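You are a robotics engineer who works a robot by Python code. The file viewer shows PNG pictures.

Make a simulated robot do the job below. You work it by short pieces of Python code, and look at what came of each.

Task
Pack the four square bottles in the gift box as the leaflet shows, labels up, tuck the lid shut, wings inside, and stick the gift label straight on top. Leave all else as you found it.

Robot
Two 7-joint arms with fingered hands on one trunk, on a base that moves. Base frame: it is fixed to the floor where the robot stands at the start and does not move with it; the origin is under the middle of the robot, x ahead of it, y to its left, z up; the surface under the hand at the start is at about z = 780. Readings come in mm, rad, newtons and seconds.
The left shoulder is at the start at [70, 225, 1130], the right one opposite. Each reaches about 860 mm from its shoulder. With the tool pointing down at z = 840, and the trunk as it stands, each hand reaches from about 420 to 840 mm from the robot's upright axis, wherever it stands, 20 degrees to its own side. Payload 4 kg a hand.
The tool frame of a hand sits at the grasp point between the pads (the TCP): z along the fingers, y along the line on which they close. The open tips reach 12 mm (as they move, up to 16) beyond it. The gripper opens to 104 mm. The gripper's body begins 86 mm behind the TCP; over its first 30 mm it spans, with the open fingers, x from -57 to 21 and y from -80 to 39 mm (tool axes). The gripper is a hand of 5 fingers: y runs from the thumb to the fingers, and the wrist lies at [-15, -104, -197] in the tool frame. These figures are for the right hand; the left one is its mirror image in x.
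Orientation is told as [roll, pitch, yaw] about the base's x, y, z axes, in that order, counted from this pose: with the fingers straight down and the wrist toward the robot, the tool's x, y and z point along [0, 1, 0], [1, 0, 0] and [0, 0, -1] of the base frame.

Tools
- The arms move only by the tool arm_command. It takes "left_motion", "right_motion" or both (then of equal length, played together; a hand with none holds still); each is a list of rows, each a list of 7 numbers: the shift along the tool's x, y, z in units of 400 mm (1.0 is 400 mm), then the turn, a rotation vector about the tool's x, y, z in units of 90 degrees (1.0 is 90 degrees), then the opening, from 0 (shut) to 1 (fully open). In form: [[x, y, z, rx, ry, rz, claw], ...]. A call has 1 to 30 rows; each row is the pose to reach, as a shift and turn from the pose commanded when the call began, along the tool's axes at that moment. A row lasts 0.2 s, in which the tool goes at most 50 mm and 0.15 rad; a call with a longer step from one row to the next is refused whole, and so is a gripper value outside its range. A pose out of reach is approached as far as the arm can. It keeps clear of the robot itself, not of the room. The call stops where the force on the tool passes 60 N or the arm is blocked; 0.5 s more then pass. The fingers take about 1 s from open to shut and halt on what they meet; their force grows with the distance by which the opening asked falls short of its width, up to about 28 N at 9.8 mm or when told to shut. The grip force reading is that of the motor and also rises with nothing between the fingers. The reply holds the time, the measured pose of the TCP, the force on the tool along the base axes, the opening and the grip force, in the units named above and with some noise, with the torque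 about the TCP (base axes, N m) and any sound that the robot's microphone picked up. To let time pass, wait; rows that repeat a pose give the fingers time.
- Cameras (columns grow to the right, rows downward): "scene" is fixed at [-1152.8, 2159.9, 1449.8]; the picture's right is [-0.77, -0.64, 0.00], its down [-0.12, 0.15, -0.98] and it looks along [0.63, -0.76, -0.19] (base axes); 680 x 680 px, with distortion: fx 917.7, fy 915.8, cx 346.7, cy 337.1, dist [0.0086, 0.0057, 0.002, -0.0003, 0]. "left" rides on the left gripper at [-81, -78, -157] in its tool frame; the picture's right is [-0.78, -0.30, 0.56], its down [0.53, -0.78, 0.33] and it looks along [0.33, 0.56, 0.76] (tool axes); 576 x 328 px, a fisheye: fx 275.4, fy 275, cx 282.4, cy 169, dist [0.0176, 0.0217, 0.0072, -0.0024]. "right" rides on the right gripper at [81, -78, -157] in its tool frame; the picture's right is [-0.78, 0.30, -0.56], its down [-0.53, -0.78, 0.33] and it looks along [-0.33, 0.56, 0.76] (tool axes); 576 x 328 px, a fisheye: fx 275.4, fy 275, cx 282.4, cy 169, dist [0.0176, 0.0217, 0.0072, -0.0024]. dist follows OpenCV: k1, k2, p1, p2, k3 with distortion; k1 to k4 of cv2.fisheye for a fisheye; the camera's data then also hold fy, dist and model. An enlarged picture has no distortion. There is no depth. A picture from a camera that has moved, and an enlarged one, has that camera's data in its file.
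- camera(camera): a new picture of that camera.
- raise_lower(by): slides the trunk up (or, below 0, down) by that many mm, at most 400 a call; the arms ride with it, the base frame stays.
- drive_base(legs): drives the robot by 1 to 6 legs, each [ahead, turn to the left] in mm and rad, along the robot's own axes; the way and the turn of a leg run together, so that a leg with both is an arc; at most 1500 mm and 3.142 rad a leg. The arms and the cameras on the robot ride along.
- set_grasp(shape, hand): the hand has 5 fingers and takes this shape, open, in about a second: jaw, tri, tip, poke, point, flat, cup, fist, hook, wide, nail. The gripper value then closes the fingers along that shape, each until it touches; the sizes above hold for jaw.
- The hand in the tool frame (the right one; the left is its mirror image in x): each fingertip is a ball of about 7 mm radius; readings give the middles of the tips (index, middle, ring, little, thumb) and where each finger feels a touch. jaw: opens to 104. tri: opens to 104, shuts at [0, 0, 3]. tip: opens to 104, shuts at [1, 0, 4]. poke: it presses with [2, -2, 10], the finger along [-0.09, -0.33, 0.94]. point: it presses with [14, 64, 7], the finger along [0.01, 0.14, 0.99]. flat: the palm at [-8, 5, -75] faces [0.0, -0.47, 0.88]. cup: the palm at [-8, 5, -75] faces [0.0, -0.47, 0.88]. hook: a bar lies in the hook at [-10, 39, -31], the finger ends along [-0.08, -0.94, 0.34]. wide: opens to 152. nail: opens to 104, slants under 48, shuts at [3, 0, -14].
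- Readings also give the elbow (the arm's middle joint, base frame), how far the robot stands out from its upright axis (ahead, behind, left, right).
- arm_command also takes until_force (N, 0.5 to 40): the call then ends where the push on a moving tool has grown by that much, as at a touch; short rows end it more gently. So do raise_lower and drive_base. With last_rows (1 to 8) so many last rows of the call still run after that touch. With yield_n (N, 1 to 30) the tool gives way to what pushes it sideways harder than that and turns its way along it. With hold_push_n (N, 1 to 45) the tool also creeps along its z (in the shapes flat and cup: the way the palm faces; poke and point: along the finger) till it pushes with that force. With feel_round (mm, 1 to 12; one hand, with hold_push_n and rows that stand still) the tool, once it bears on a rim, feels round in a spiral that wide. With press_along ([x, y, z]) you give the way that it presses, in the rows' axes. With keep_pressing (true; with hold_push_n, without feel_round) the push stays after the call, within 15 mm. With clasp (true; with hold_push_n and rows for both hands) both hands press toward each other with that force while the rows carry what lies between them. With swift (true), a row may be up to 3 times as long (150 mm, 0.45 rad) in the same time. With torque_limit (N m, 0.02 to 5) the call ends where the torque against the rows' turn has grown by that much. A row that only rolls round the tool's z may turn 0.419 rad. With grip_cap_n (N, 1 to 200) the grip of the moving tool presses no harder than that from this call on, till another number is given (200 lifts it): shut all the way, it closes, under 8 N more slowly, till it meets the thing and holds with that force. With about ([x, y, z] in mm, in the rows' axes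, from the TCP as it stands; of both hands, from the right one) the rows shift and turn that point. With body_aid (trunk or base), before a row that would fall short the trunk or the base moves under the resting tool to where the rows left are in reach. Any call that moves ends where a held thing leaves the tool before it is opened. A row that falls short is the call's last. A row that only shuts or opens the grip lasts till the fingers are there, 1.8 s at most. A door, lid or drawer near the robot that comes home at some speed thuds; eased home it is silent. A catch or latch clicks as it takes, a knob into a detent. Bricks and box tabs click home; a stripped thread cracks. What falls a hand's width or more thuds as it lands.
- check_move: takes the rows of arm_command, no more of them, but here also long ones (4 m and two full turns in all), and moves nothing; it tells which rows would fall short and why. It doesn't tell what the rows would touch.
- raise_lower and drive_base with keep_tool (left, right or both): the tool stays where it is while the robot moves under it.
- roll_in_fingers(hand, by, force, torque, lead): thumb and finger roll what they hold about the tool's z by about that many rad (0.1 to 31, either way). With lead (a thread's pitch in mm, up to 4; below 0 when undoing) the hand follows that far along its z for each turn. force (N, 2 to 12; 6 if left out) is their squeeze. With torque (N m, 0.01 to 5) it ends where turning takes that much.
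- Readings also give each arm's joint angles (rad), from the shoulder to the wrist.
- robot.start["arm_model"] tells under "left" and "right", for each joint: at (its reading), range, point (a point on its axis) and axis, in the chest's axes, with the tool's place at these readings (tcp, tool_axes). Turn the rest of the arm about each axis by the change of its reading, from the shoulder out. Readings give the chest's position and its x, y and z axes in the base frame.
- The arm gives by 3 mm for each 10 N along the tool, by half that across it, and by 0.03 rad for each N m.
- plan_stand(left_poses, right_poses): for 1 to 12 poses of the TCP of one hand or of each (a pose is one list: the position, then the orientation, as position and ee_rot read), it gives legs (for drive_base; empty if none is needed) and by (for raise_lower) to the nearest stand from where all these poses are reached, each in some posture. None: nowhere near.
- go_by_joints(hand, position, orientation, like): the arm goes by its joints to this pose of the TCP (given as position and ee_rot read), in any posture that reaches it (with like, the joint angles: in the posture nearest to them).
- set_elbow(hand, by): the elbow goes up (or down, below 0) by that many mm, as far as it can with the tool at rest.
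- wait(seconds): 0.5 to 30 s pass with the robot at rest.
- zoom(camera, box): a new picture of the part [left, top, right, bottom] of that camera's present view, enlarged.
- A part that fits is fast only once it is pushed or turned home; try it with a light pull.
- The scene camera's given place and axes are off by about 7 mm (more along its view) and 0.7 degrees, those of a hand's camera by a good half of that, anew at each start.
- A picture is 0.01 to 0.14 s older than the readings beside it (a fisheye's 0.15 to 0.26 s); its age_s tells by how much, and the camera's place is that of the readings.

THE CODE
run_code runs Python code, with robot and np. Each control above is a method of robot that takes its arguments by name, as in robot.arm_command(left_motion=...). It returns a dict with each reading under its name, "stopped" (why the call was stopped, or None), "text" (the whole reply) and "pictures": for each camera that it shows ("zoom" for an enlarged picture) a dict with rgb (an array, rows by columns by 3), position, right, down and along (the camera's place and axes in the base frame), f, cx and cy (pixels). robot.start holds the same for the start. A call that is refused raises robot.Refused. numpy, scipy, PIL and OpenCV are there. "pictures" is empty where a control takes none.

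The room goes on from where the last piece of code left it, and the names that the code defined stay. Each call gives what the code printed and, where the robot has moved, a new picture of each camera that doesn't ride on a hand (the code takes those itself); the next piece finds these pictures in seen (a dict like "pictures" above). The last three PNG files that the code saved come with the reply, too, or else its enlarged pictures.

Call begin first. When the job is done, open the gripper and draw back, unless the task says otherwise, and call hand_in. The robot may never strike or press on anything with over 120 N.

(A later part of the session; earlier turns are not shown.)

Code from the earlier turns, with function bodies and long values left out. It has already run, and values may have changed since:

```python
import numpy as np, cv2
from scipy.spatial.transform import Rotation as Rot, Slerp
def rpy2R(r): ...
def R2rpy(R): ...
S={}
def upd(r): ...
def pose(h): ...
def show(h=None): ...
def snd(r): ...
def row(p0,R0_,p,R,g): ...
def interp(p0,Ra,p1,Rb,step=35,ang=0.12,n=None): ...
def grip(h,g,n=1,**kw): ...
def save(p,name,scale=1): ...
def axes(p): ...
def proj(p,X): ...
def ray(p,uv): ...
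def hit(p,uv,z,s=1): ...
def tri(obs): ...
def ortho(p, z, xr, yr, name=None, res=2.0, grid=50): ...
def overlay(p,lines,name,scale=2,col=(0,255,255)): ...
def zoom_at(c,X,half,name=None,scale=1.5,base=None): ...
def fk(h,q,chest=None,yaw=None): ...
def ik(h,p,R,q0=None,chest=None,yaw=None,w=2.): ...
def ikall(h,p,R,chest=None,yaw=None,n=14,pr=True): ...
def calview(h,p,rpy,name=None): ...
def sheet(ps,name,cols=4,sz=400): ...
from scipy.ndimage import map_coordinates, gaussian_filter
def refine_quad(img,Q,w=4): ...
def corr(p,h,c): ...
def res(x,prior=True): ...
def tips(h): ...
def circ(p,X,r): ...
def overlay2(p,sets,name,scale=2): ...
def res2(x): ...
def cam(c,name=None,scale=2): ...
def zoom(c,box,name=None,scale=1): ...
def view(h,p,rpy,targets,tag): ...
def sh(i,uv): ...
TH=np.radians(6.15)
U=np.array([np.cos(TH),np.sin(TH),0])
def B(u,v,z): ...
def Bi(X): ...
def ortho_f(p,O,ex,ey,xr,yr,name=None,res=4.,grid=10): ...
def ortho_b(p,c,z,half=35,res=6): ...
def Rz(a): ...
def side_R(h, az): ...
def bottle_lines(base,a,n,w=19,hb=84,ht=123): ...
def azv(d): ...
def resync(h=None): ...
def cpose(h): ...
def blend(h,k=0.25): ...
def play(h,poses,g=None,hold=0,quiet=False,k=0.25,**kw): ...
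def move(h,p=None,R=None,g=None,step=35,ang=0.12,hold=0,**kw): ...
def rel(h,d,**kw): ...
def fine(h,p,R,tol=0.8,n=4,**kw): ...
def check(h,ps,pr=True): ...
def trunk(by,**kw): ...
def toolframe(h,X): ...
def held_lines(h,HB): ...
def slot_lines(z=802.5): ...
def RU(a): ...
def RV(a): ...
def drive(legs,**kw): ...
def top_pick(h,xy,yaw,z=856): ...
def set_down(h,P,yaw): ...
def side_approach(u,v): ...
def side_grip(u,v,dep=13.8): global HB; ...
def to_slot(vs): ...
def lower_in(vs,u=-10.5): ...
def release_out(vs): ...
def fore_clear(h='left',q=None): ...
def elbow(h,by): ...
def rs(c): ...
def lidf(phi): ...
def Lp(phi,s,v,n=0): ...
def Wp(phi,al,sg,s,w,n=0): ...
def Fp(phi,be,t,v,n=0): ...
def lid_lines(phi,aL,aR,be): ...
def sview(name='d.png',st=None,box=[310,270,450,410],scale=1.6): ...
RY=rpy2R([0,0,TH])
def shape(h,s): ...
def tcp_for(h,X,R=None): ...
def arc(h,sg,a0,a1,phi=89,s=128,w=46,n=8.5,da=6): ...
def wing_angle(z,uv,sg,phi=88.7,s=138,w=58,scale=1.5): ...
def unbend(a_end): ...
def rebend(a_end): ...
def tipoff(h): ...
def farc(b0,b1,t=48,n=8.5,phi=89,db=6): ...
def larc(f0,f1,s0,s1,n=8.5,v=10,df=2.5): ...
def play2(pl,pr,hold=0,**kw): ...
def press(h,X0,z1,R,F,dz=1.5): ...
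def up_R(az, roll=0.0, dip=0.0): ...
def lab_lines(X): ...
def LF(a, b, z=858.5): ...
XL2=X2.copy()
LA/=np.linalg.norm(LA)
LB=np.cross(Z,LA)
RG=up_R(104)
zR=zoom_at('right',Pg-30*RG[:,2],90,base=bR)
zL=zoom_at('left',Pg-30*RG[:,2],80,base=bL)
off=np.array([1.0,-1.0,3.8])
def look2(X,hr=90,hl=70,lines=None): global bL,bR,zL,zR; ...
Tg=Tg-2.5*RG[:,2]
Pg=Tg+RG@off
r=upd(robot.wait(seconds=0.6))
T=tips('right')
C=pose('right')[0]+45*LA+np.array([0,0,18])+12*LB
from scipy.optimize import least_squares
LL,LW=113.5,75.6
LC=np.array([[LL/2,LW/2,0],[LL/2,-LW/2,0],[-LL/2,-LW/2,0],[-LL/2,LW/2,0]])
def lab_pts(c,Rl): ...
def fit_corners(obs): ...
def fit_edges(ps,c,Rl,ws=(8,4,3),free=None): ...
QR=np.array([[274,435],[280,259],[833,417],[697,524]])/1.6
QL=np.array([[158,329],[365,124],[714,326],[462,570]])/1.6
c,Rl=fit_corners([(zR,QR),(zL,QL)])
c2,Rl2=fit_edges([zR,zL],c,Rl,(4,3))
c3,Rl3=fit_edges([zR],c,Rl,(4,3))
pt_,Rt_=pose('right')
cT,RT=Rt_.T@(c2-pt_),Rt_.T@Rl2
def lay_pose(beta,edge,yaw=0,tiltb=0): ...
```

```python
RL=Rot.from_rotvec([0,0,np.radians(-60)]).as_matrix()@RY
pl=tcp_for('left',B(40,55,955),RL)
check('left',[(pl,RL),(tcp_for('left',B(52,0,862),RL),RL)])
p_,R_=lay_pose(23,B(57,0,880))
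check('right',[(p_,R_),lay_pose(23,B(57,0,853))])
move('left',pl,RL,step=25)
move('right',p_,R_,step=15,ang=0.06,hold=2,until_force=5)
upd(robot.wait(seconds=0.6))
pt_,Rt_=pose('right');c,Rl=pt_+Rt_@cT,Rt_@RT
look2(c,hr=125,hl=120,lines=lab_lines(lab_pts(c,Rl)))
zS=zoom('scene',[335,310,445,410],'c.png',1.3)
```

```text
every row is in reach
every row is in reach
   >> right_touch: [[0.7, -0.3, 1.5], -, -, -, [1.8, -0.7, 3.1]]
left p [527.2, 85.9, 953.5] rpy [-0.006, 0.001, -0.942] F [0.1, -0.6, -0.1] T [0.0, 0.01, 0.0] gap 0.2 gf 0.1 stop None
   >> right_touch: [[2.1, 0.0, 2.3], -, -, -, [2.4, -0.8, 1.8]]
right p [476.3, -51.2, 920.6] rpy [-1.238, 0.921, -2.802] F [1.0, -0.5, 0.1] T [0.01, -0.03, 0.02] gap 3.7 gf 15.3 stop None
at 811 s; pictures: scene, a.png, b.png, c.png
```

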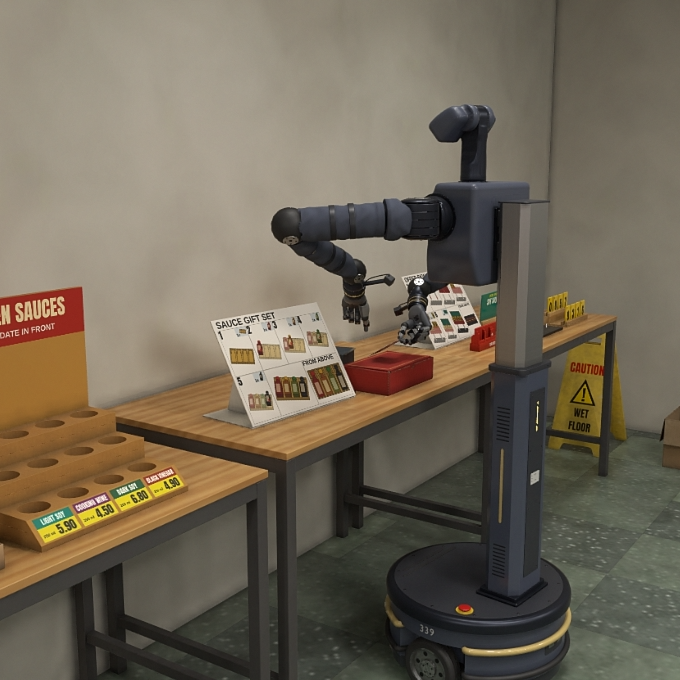

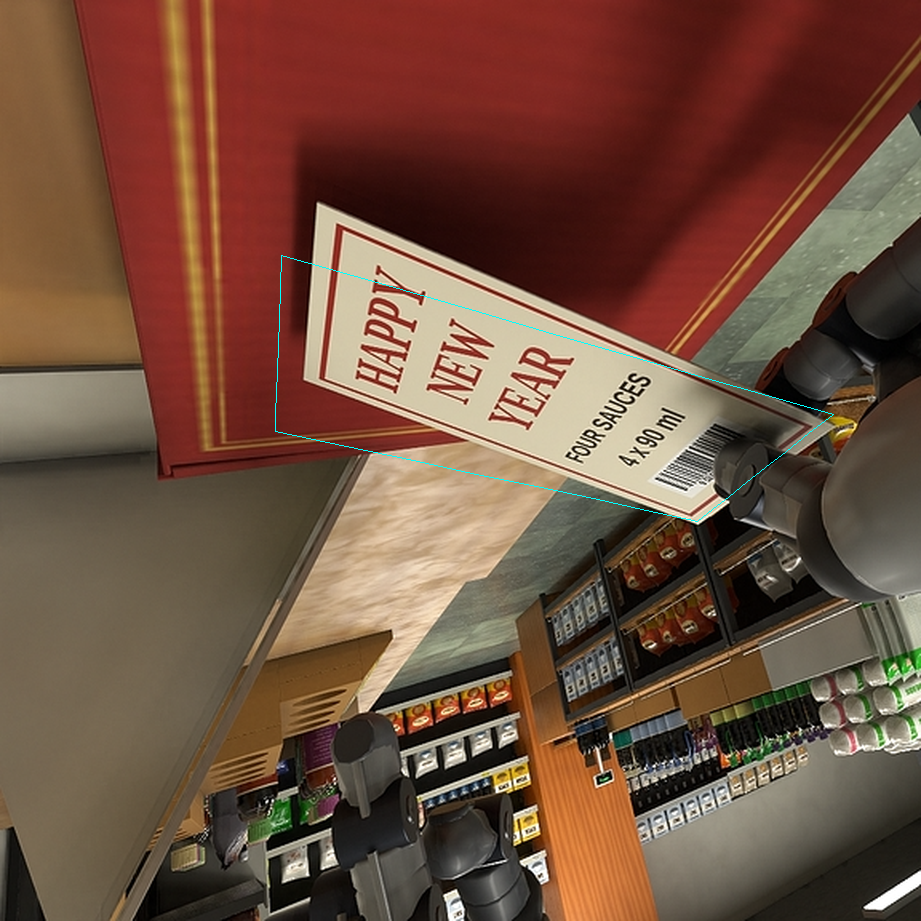

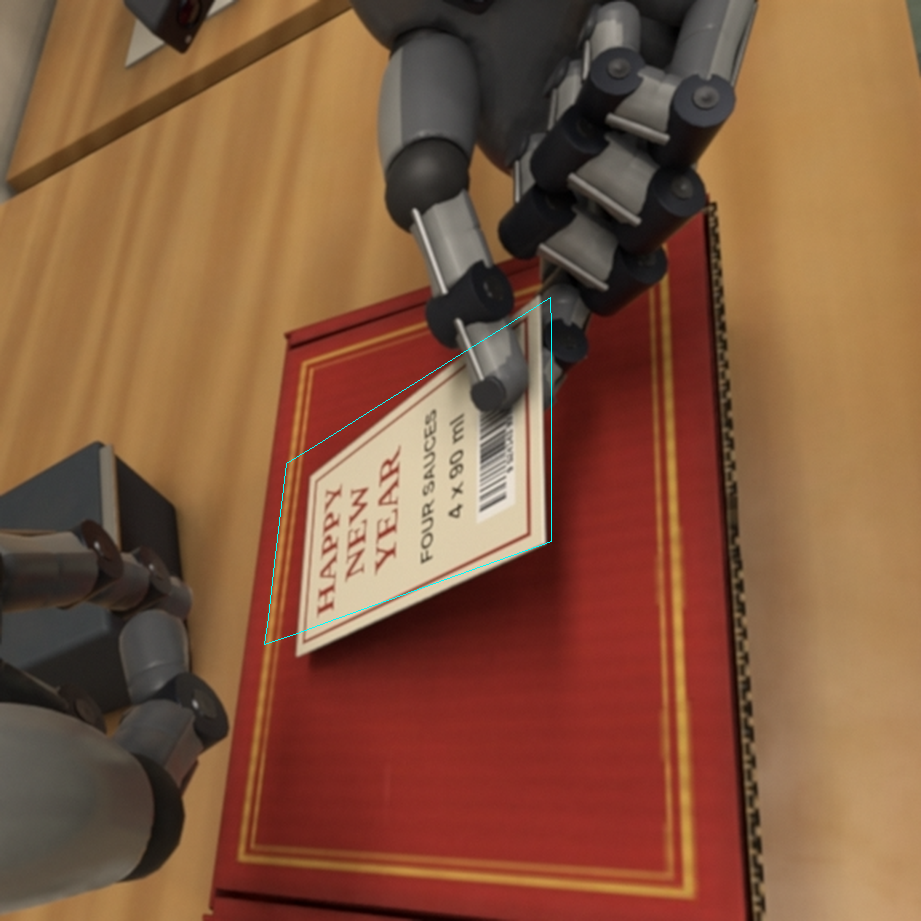

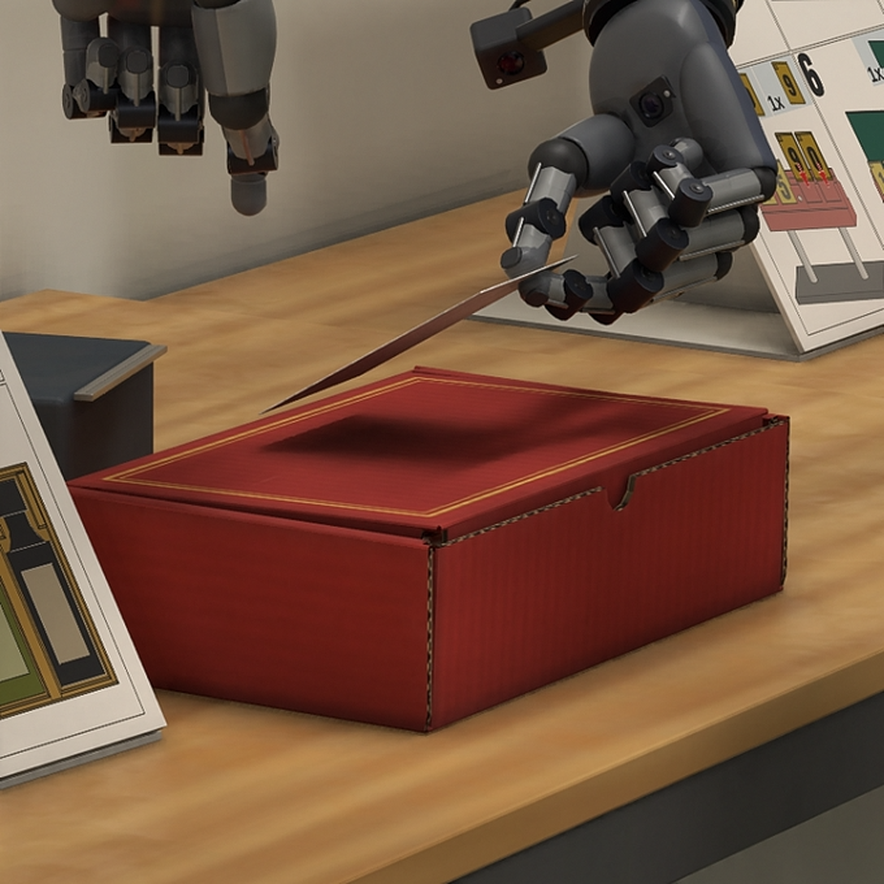

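```python
zR0,zL0=zR,zL
pt0,Rt0=pt_,Rt_
move('right',cpose('right')[0]+np.array([0,0,25]),None,step=12)
QR=np.array([[303,379],[318,202],[833,411],[699,522]])/1.6
QL=np.array([[296,657],[311,472],[541,296],[547,543]])/1.6
c,Rl=fit_corners([(zR0,QR),(zL0,QL)])
for ps in ([zR0,zL0],[zR0],[zL0]):
    cc,RR=fit_edges(ps,c,Rl,(4,3))
    print(Bi(cc),Rot.from_matrix(RR).as_euler('ZYX',degrees=True),'pinch in label',RR.T@(pt0+Rt0@np.array([1.5,-.5,2])-cc))
    if len(ps)==1 and ps[0] is zR0: cT,RT=Rt0.T@(cc-pt0),Rt0.T@RR
# gold frame corners (outer, thick line) in the left picture
for q,zz in [((242,858),852),((303,362),852),((689,892),855.3)]:
    print(Bi(hit(zL0,np.array(q)/1.6,zz)))
print(Bi(tri([(zL0,np.array([242,858])/1.6),(zR0,np.array([208,449])/1.6)])[0]))
```

```text
>> right_touch: [[2.1, 0.2, 2.1], -, -, -, [0.8, 0.0, 2.2]]
right p [477.6, -51.3, 948.0] rpy [-1.236, 0.921, -2.802] F [0.0, -0.5, -0.1] T [0.0, -0.03, 0.02] gap 3.7 gf 15.1 stop None
res [0.95 1.63 1.83 1.26]
edges 169 med 0.5576292047917271
[  1.14   1.34 895.37] [ 5.94 30.81 -1.6 ] pinch in label [-46.43 -14.62   0.17]
edges 89 med 0.058999921979463466
[  1.26   0.65 895.7 ] [ 6.22 31.02 -1.42] pinch in label [-46.41 -13.73  -0.31]
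edges 104 med 0.020455946625057564
[  1.8    3.15 897.06] [ 6.2  31.12 -1.76] pinch in label [-46.17 -16.2   -1.99]
[ 70.76 112.12 852.  ]
[  70.07 -108.57  852.  ]
[-69.36 112.66 855.3 ]
[ 71.23 111.96 850.89]
at 812 s; pictures: scene
```

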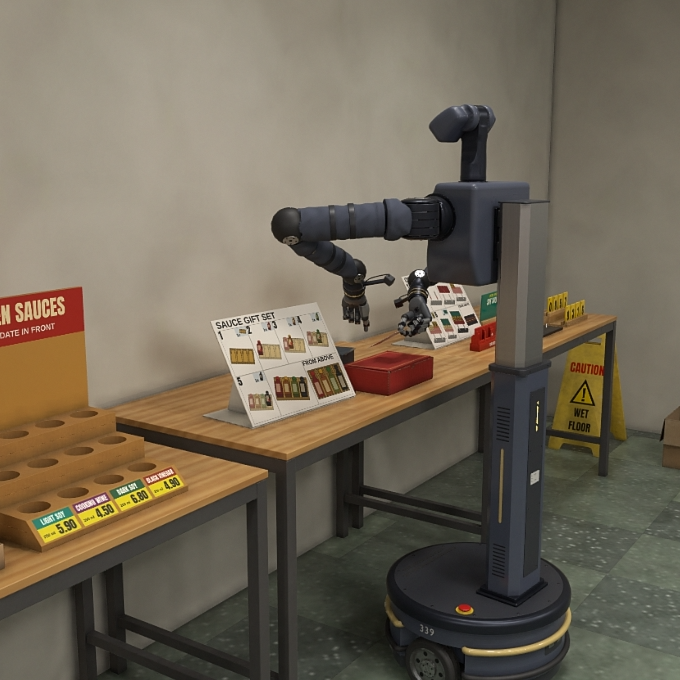

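```python
PIN=np.array([1.5,-.5,2])
def track(ws=(14,9,5,3),name='a.png'):
    global cT,RT,zR
    pt,Rt=pose('right');c,Rl=pt+Rt@cT,Rt@RT
    zR=zoom_at('right',c,125)
    pt,Rt=zR['tp'],zR['tR'];c,Rl=pt+Rt@cT,Rt@RT
    best=None;g=gaussian_filter(zR['rgb'][...,1].astype(float),1);pin=pt+Rt@PIN
    for d in np.arange(-6,16,1.):
        D=Rot.from_rotvec(Rl[:,1]*np.radians(d)).as_matrix();c1=pin+D@(c-pin);R1=D@Rl
        def ring(m):
            P=np.array([[a,b,0] for a in np.linspace(-30,LL/2+m,15) for b in (-LW/2-m,LW/2+m)]+[[LL/2+m,b,0] for b in np.linspace(-35,35,12)])
            u=proj(zR,P@R1.T+c1);return map_coordinates(g,[u[:,1],u[:,0]],order=1).mean()
        sc=ring(-1.5)-ring(2.5)
        if best is None or sc>best[0]: best=(sc,d,c1,R1)
    c,Rl=fit_edges([zR],best[2],best[3],(7,4,3))
    cT,RT=Rt.T@(c-pt),Rt.T@Rl
    X=lab_pts(c,Rl)
    print('droop',best[1],'centre',Bi(c),'ypr',Rot.from_matrix(Rl).as_euler('ZYX',degrees=True),'far corners',Bi(X[0]),Bi(X[1]),'pinch',Rl.T@(pin-c))
    overlay2(zR,[(zR,lab_lines(X),(0,255,255))],name,1.6);return c,Rl
c,Rl=track()
p_,R_=lay_pose(23,B(57.5,0,866),yaw=-0.2)
print(Bi(p_),Bi(p_+R_@np.array([8,42,-35])))
move('right',p_,R_,step=12,ang=0.06,hold=1,until_force=4)
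c,Rl=track()
zS=zoom('scene',[345,320,435,400],'c.png',1.3)
```

```text
edges 89 med 0.01607678455327033
droop 0.0 centre [  1.67  -0.37 923.86] ypr [ 6.19 30.87 -1.49] far corners [ 49.86  37.45 893.9 ] [ 50.91 -38.12 895.59] pinch [-45.57 -12.85  -0.45]
[-38.61 -14.31 906.15] [-54.33 -54.58 871.73]
   >> right_touch: [[1.5, 0.2, 1.5], -, -, -, [2.6, -0.5, 2.1]]
right p [477.3, -50.4, 904.8] rpy [-1.218, 1.058, -2.808] F [0.2, 0.8, 1.4] T [0.02, -0.01, 0.02] gap 3.0 gf 14.9 stop None
edges 96 med 0.09000281273746324
droop -2.0 centre [  6.87   1.74 886.63] ypr [ 5.55 22.36 -0.3 ] far corners [ 59.67  38.99 864.86] [ 59.03 -36.6  865.22] pinch [-47.63 -14.54  -0.66]
at 814 s; pictures: scene, a.png, c.png
```

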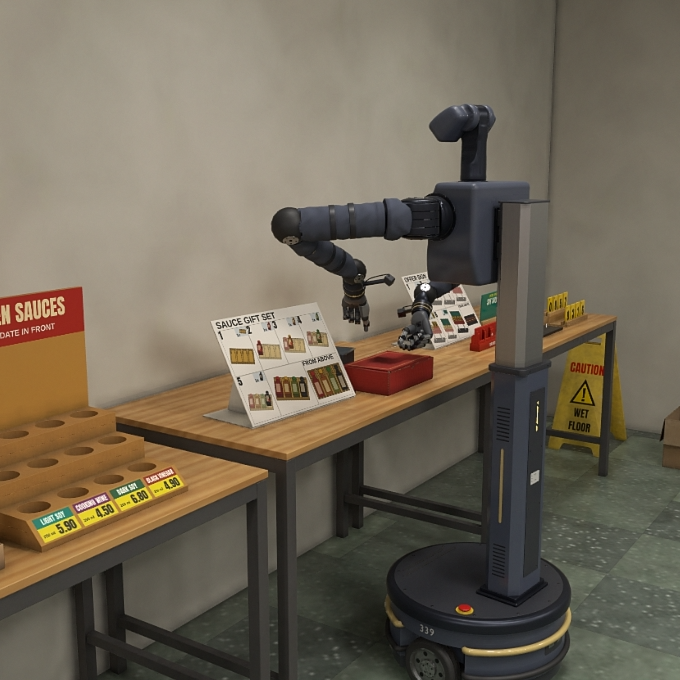

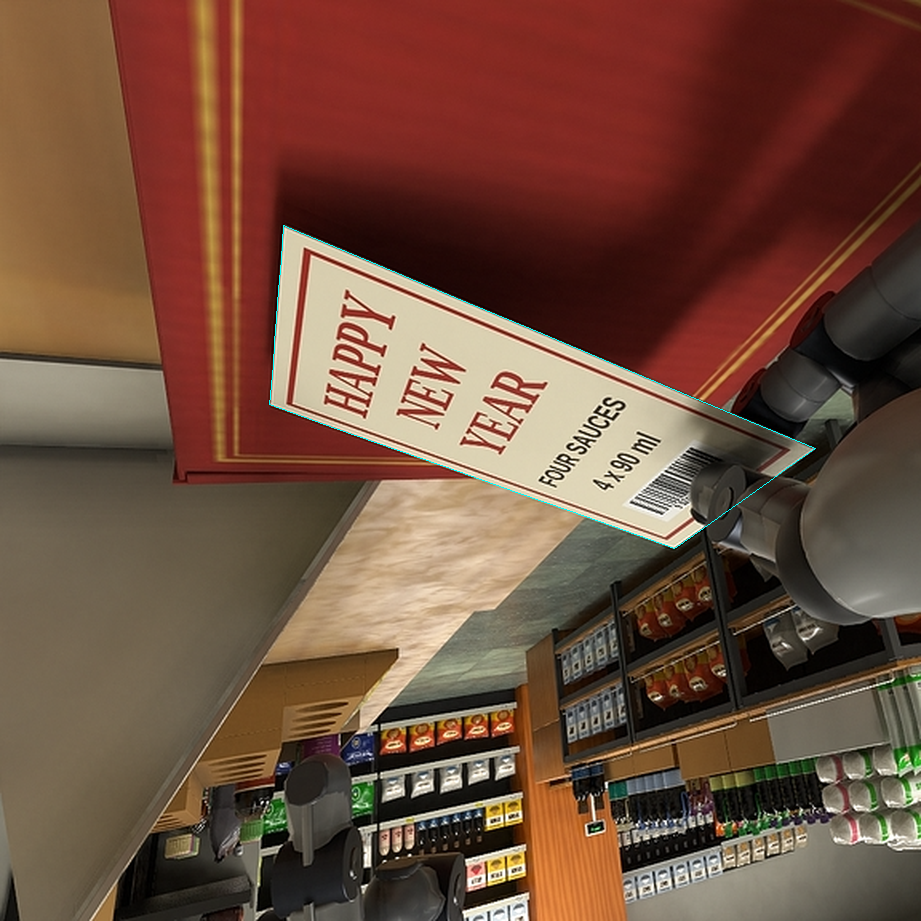

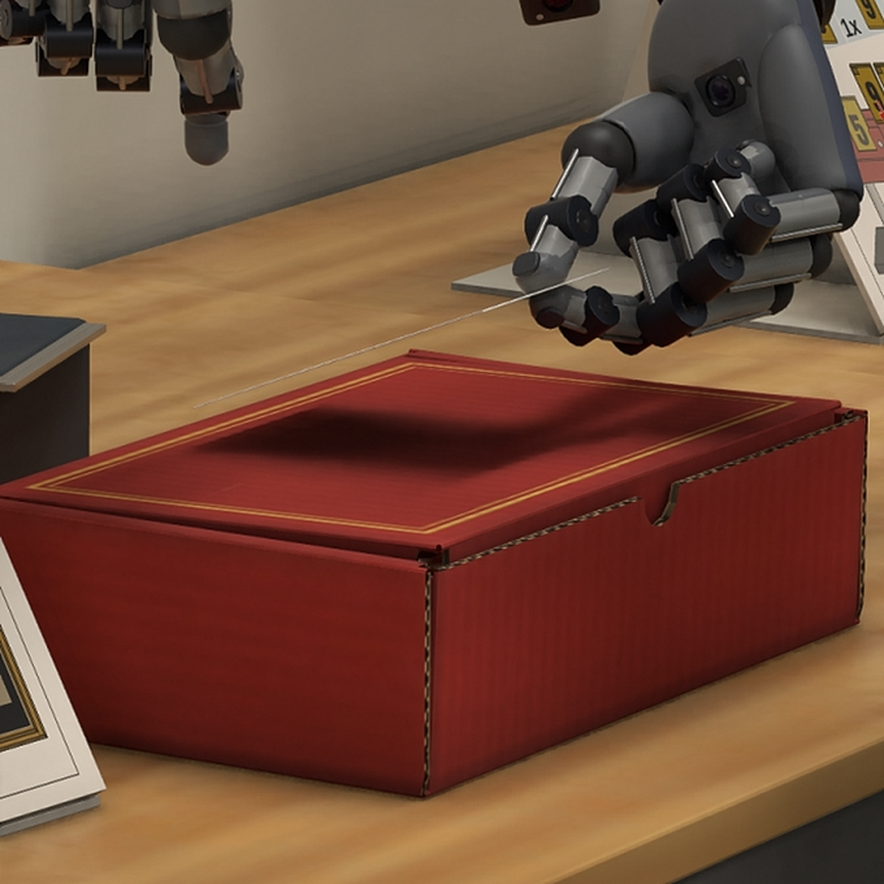

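```python
p_,R_=lay_pose(22.5,B(57.5,0.8,851.5),yaw=-0.2)
print(Bi(p_),Bi(pose('right')[0]))
move('right',p_,R_,step=3,hold=2,until_force=3)
c,Rl=track()
move('left',tcp_for('left',B(53,2,890),RL),RL,step=20,hold=1,until_force=4)
fine('left',tcp_for('left',B(53,2,876),RL),RL,until_force=3)
print(Bi(tips('left')[0]))
c,Rl=track()
zL=zoom_at('left',B(10,0,865),130);overlay2(zL,[(zL,lab_lines(lab_pts(c,Rl))+[tips('left')[0]],(0,255,255))],'b.png',1.6)
zS=zoom('scene',[345,320,435,400],'c.png',1.3)
```

```text
[-40.95 -15.2  891.42] [-39.27 -14.13 904.8 ]
   >> right_touch: [[1.4, 0.0, 2.2], -, -, -, [1.9, -1.2, 1.4]]
right p [477.7, -52.9, 891.7] rpy [-1.218, 1.058, -2.808] F [0.2, 0.0, 0.2] T [-0.02, -0.01, -0.01] gap 3.0 gf 15.3 stop None
edges 97 med 0.0888207629837865
droop 0.0 centre [  6.07  -0.5  873.76] ypr [ 5.45 22.29 -0.31] far corners [ 58.96  36.65 852.04] [ 58.19 -38.94 852.42] pinch [-46.66 -14.89  -0.46]
   >> right_touch: [[1.8, 0.4, 2.7], -, -, -, [2.1, -1.8, 1.2]]
left p [545.9, 33.7, 889.3] rpy [-0.007, 0.002, -0.938] F [0.7, -0.2, -0.2] T [0.01, -0.01, -0.02] gap 0.2 gf 0.1 stop None
left p [542.1, 34.8, 875.0] rpy [0.001, 0.001, -0.942] F [0.3, -0.1, 1.0] T [-0.02, 0.0, -0.01] gap 0.2 gf 0.1 stop None
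   err [ 0.17  0.8  -1.  ] [ 1.4  -0.22 -2.14]
[ 54.17   2.53 874.92]
edges 73 med 0.016862813207782157
droop 0.0 centre [  5.93  -0.51 873.9 ] ypr [ 5.51 21.92 -0.28] far corners [ 58.93  36.7  852.54] [ 58.23 -38.9  852.89] pinch [-46.51 -15.03  -0.24]
at 823 s; pictures: scene, a.png, b.png, c.png
```

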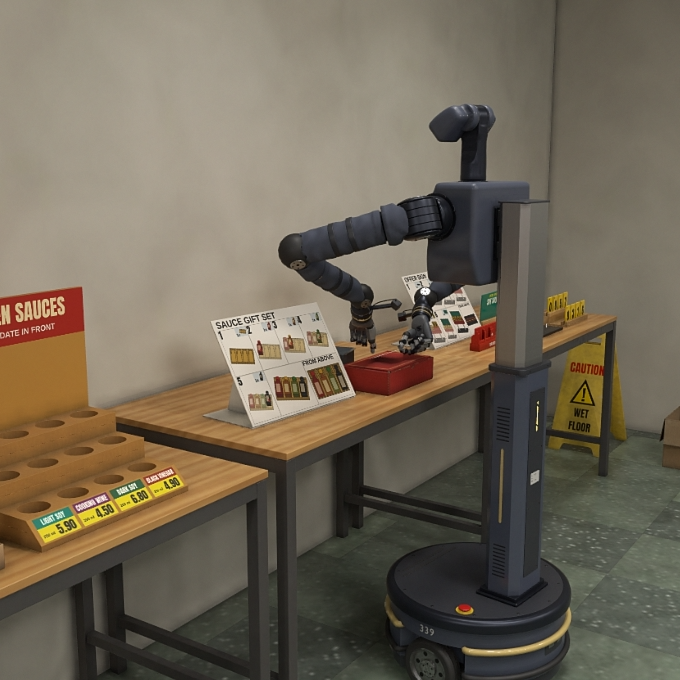

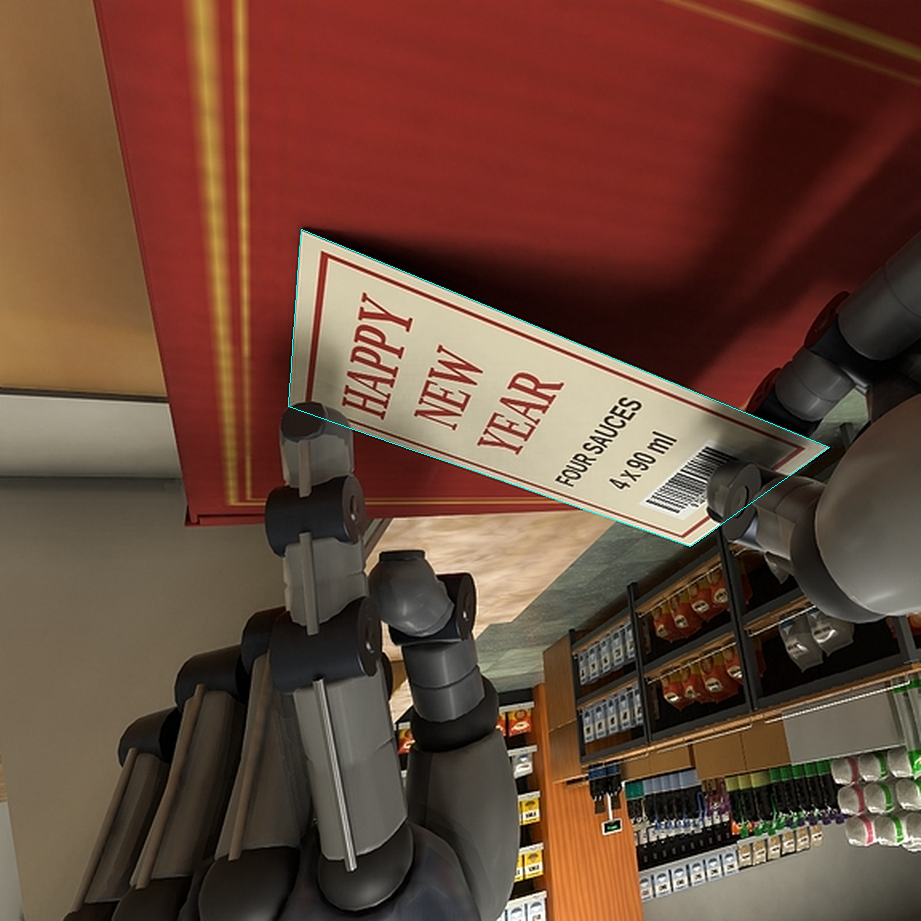

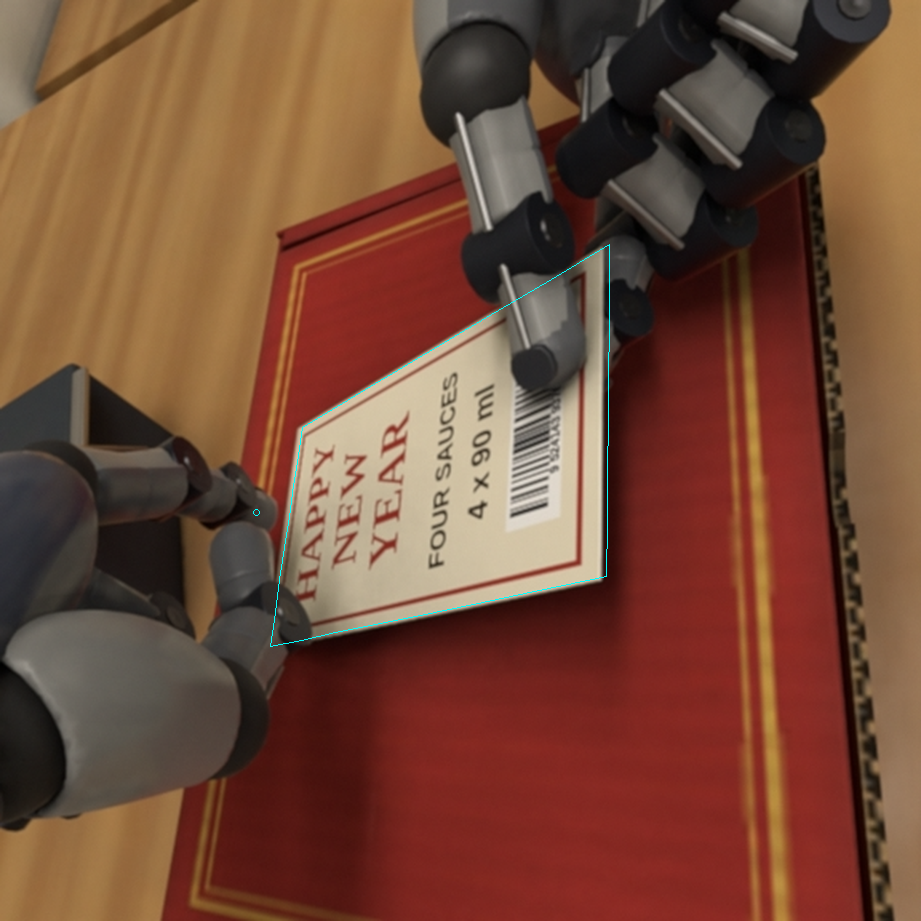

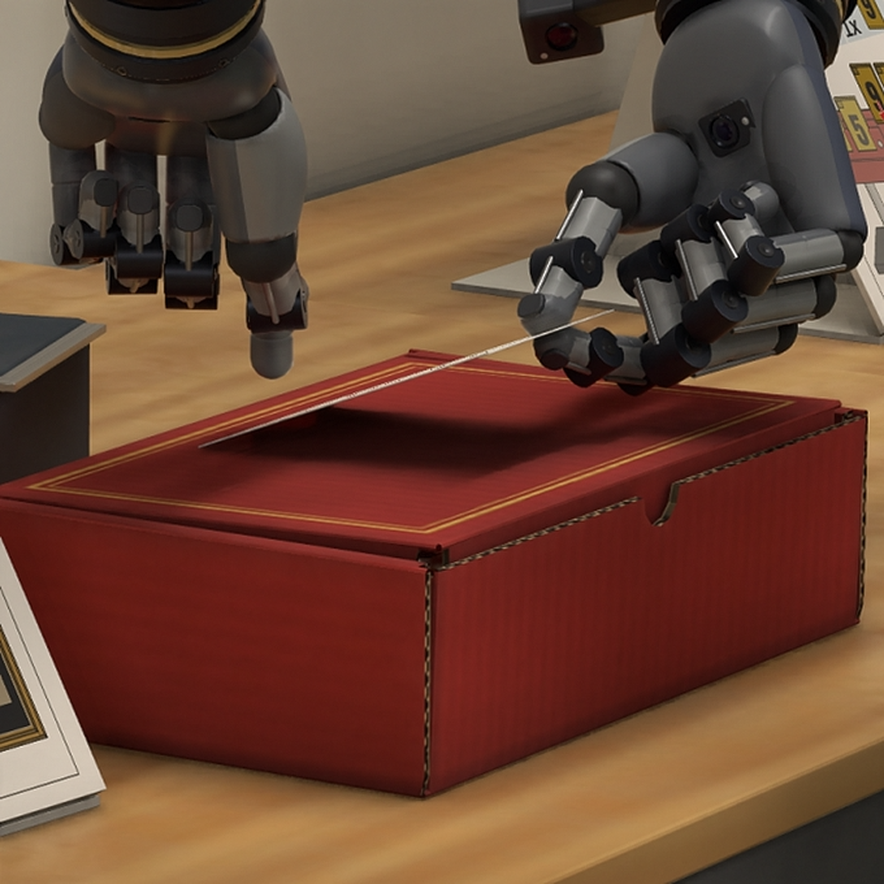

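```python
def meanF(h,t=0.8):
    r=upd(robot.wait(seconds=t));return np.array(r[h+'_mean force']),r.get(h+'_touch')
f0=meanF('left')[0];print(f0)
move('left',tcp_for('left',B(53.5,0,867),RL),RL,step=3,hold=1,quiet=True)
zz=866
while zz>858:
    move('left',tcp_for('left',B(53.5,0,zz),RL),RL,hold=1,quiet=True,k=0)
    f,t=meanF('left',0.6);print(zz,Bi(tips('left')[0]),f-f0,t)
    if (f-f0)[2]>1.5: break
    zz-=1
c,Rl=track()
zS=zoom('scene',[345,320,435,400],'c.png',1.3)
```

```text
[0.01 0.07 0.08]
866 [ 55.02   0.12 866.42] [-0.03 -0.06 -0.02] None
865 [ 54.25  -1.4  864.92] [-0.23  0.09 -0.02] None
864 [ 54.9   -0.97 862.85] [ 0.26 -0.08  0.51] None
863 [ 53.19  -0.96 862.32] [-0.4   0.12  0.11] None
862 [ 53.19  -0.96 862.32] [-0.11 -0.21  0.25] [[-15.8, 61.8, 6.0], None, None, None, None]
861 [ 56.39  -0.5  860.13] [0.04 0.29 0.66] [[-15.2, 61.8, 5.5], None, None, None, None]
860 [ 54.06  -0.73 860.93] [0.36 0.28 2.21] [[-16.4, 61.5, 4.9], None, None, None, None]
edges 68 med 0.04720961252395739
droop 0.0 centre [  7.12  -0.49 873.24] ypr [ 6.26 21.6   0.25] far corners [ 59.87  37.41 852.51] [ 59.9  -38.19 852.2 ] pinch [-49.17 -14.17   0.23]
at 834 s; pictures: scene, a.png, c.png
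```

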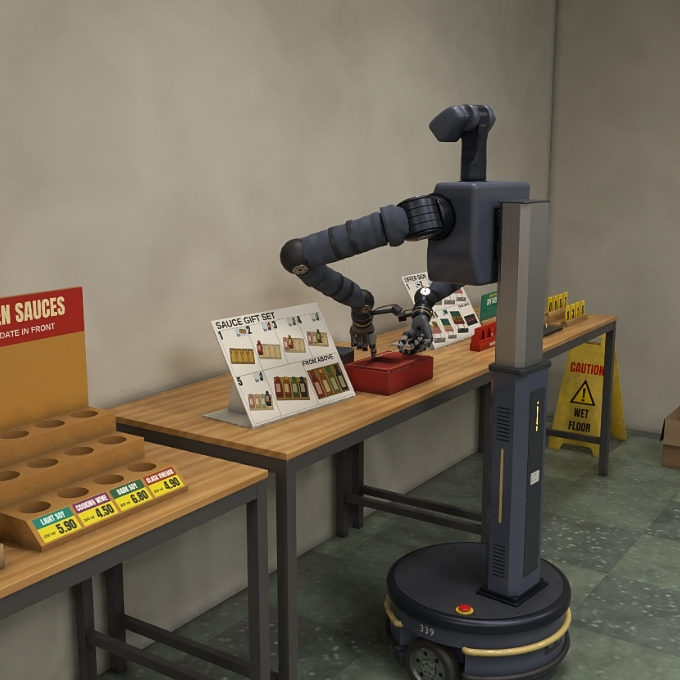

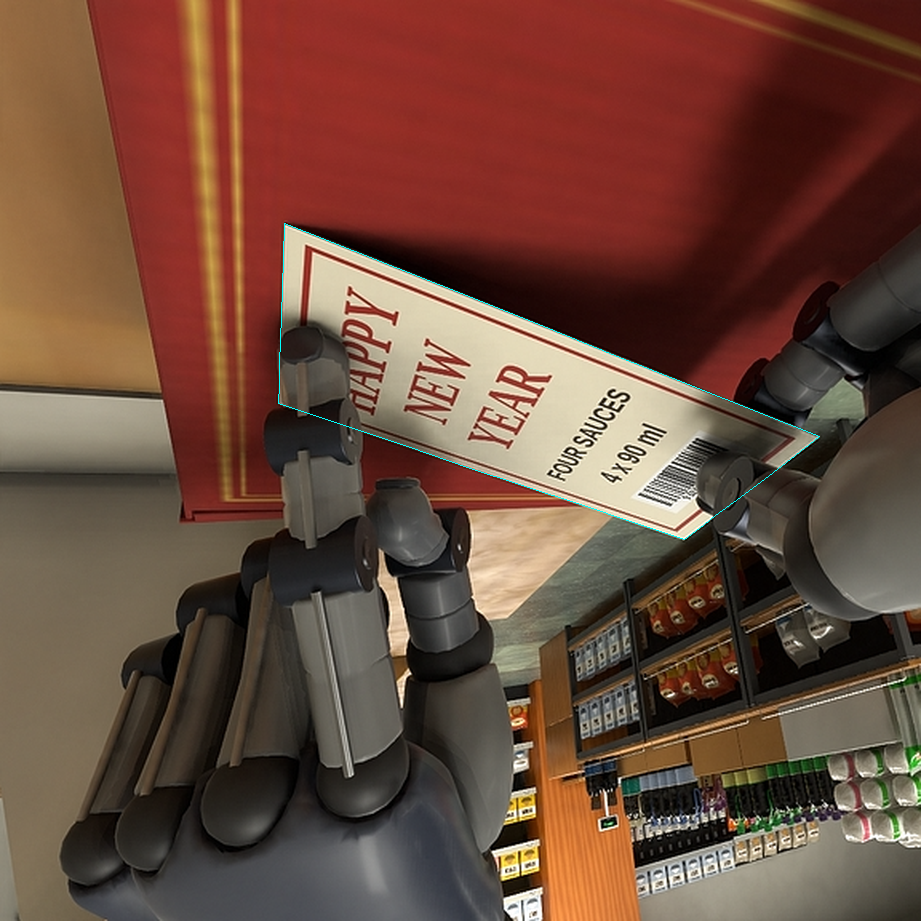

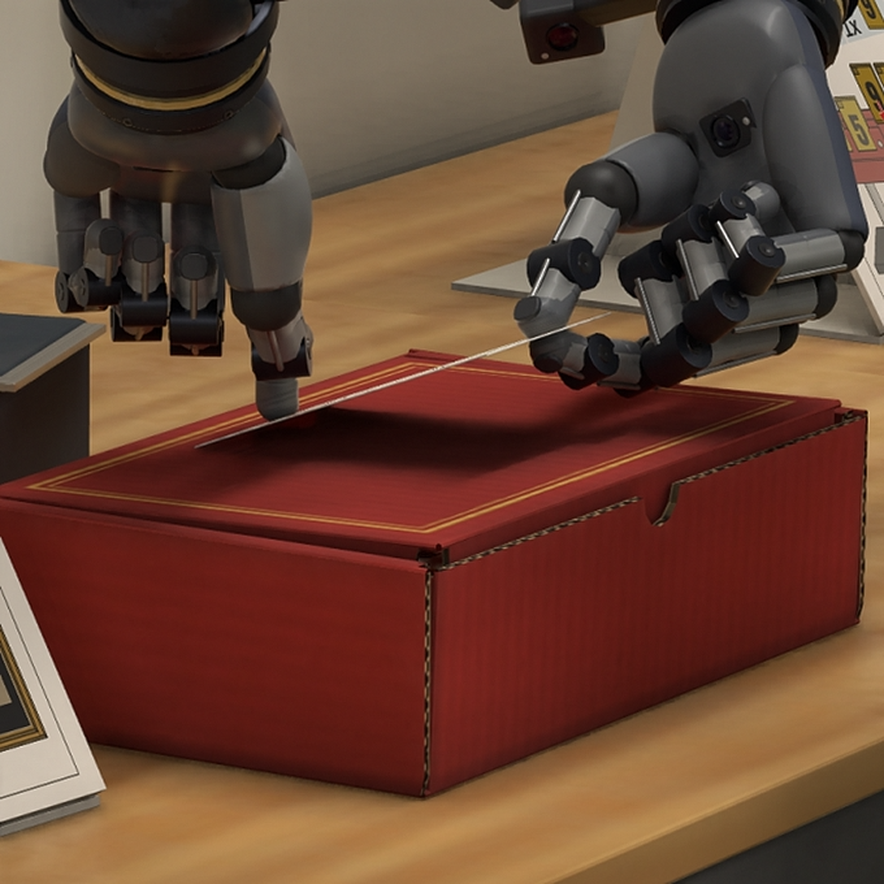

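```python
grip('right',0.10,3)
print(S['right_fingertips'],meanF('left',0.5))
z1=zoom('scene',[345,320,435,400])
pa,Ra=cpose('right')
play('right',[(pa-U*d+np.array([0,0,-min(d*0.2,2)]),Ra) for d in (3,6,9,12)],quiet=True,k=0)
print(S['left_wrist_force'],S['right_wrist_force'])
z2=zoom('scene',[345,320,435,400])
sheet([z1,z2],'c.png',2,700)
zL=zoom_at('left',B(10,0,865),130,'b.png',1.6)
```

```text
>> left_touch: [[-15.9, 63.3, 5.8], -, -, -, -]
right p [476.8, -52.8, 892.1] rpy [-1.216, 1.058, -2.809] F [-0.5, 0.0, -0.7] T [0.0, -0.02, 0.04] gap 10.8 gf 0.0 stop None
[[4.9, 7.5, 2.6], [-8.3, -2.2, -57.6], [-25.1, -4.2, -64.8], [-36.3, -5.4, -70.5], [3.6, -7.3, 1.6]] (array([0.43, 0.14, 3.23]), [[-16.0, 62.2, 6.0], None, None, None, None])
[0.7, 0.1, 1.3] [1.0, 0.0, -0.6]
at 837 s; pictures: scene, c.png, b.png
```

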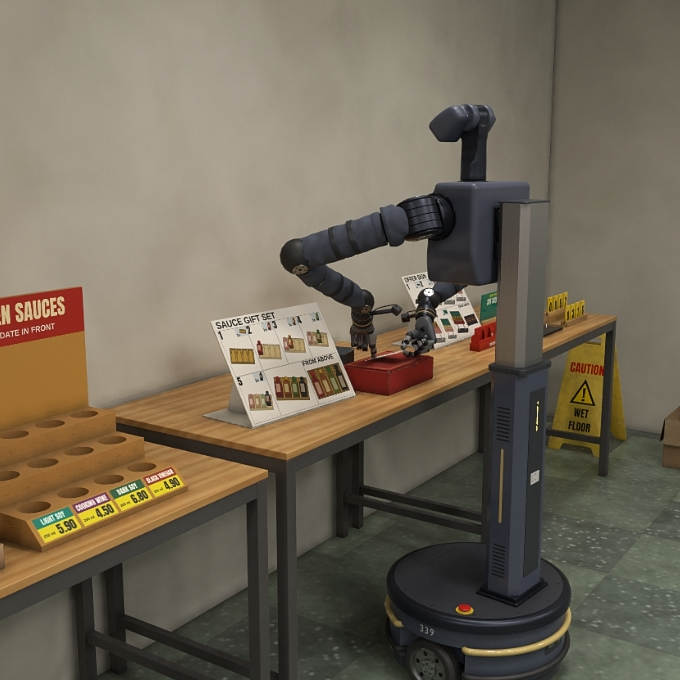

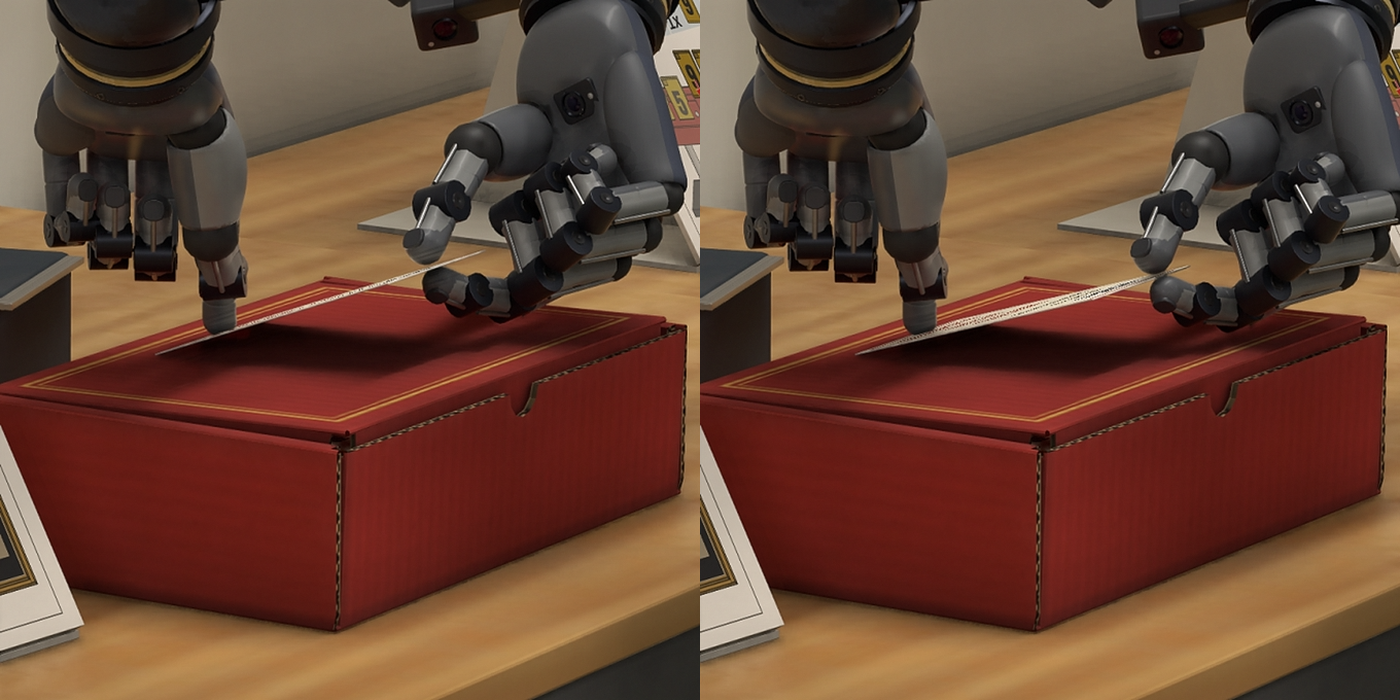

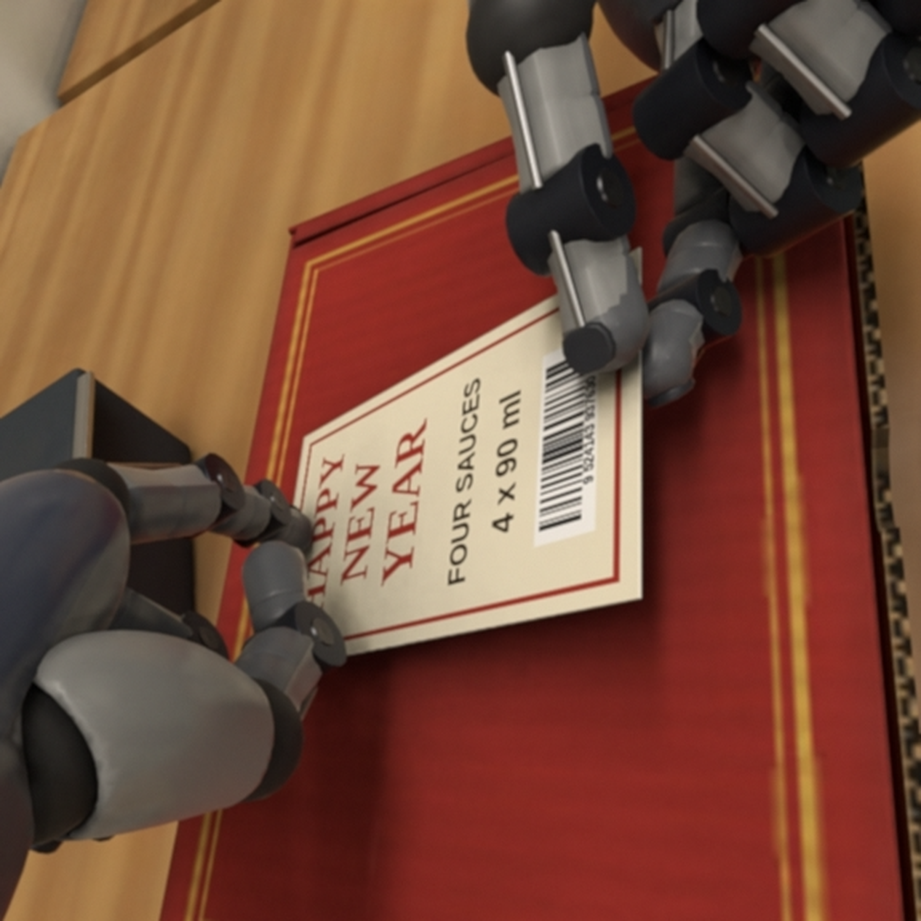

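```python
pl_,Rl_=cpose('left');pr_,Rr_=cpose('right')
ds=(2,4,6,9,13,18,24)
play2([(pl_+np.array([0,0,-min(0.25*d,1.0)]),Rl_) for d in ds],[(pr_-U*d,Rr_) for d in ds],hold=2)
z1=zoom('scene',[345,320,435,400],'c.png',1.3)
Rl=Rot.from_euler('ZYX',[TH,np.radians(1.3),0]).as_matrix();c=B(3,-0.5,853.7)
zR=zoom_at('right',c,125);zL=zoom_at('left',c,130)
for p in (zR,zL):
    cc,RR=fit_edges([p],c,Rl,(12,7,4,3));print(Bi(cc),Rot.from_matrix(RR).as_euler('ZYX',degrees=True))
    overlay2(p,[(p,lab_lines(lab_pts(cc,RR)),(0,255,255))],'a.png' if p is zR else 'b.png',1.6)
```

```text
left p [542.5, 32.6, 859.4] rpy [0.001, 0.0, -0.939] F [0.3, -0.2, 0.6] T [-0.01, 0.02, -0.02] gap 0.0 gf 0.0 stop None
right p [440.9, -55.2, 889.7] rpy [-1.218, 1.057, -2.807] F [-0.8, -0.2, 0.4] T [-0.02, -0.01, 0.01] gap 9.9 gf 0.1 stop None
edges 91 med 0.005299841024420715
[  1.52   0.72 853.45] [5.77 1.9  0.22]
edges 85 med 0.012371943559952747
[  2.45   1.34 854.79] [ 5.78  2.05 -0.27]
at 839 s; pictures: scene, c.png, a.png, b.png
```

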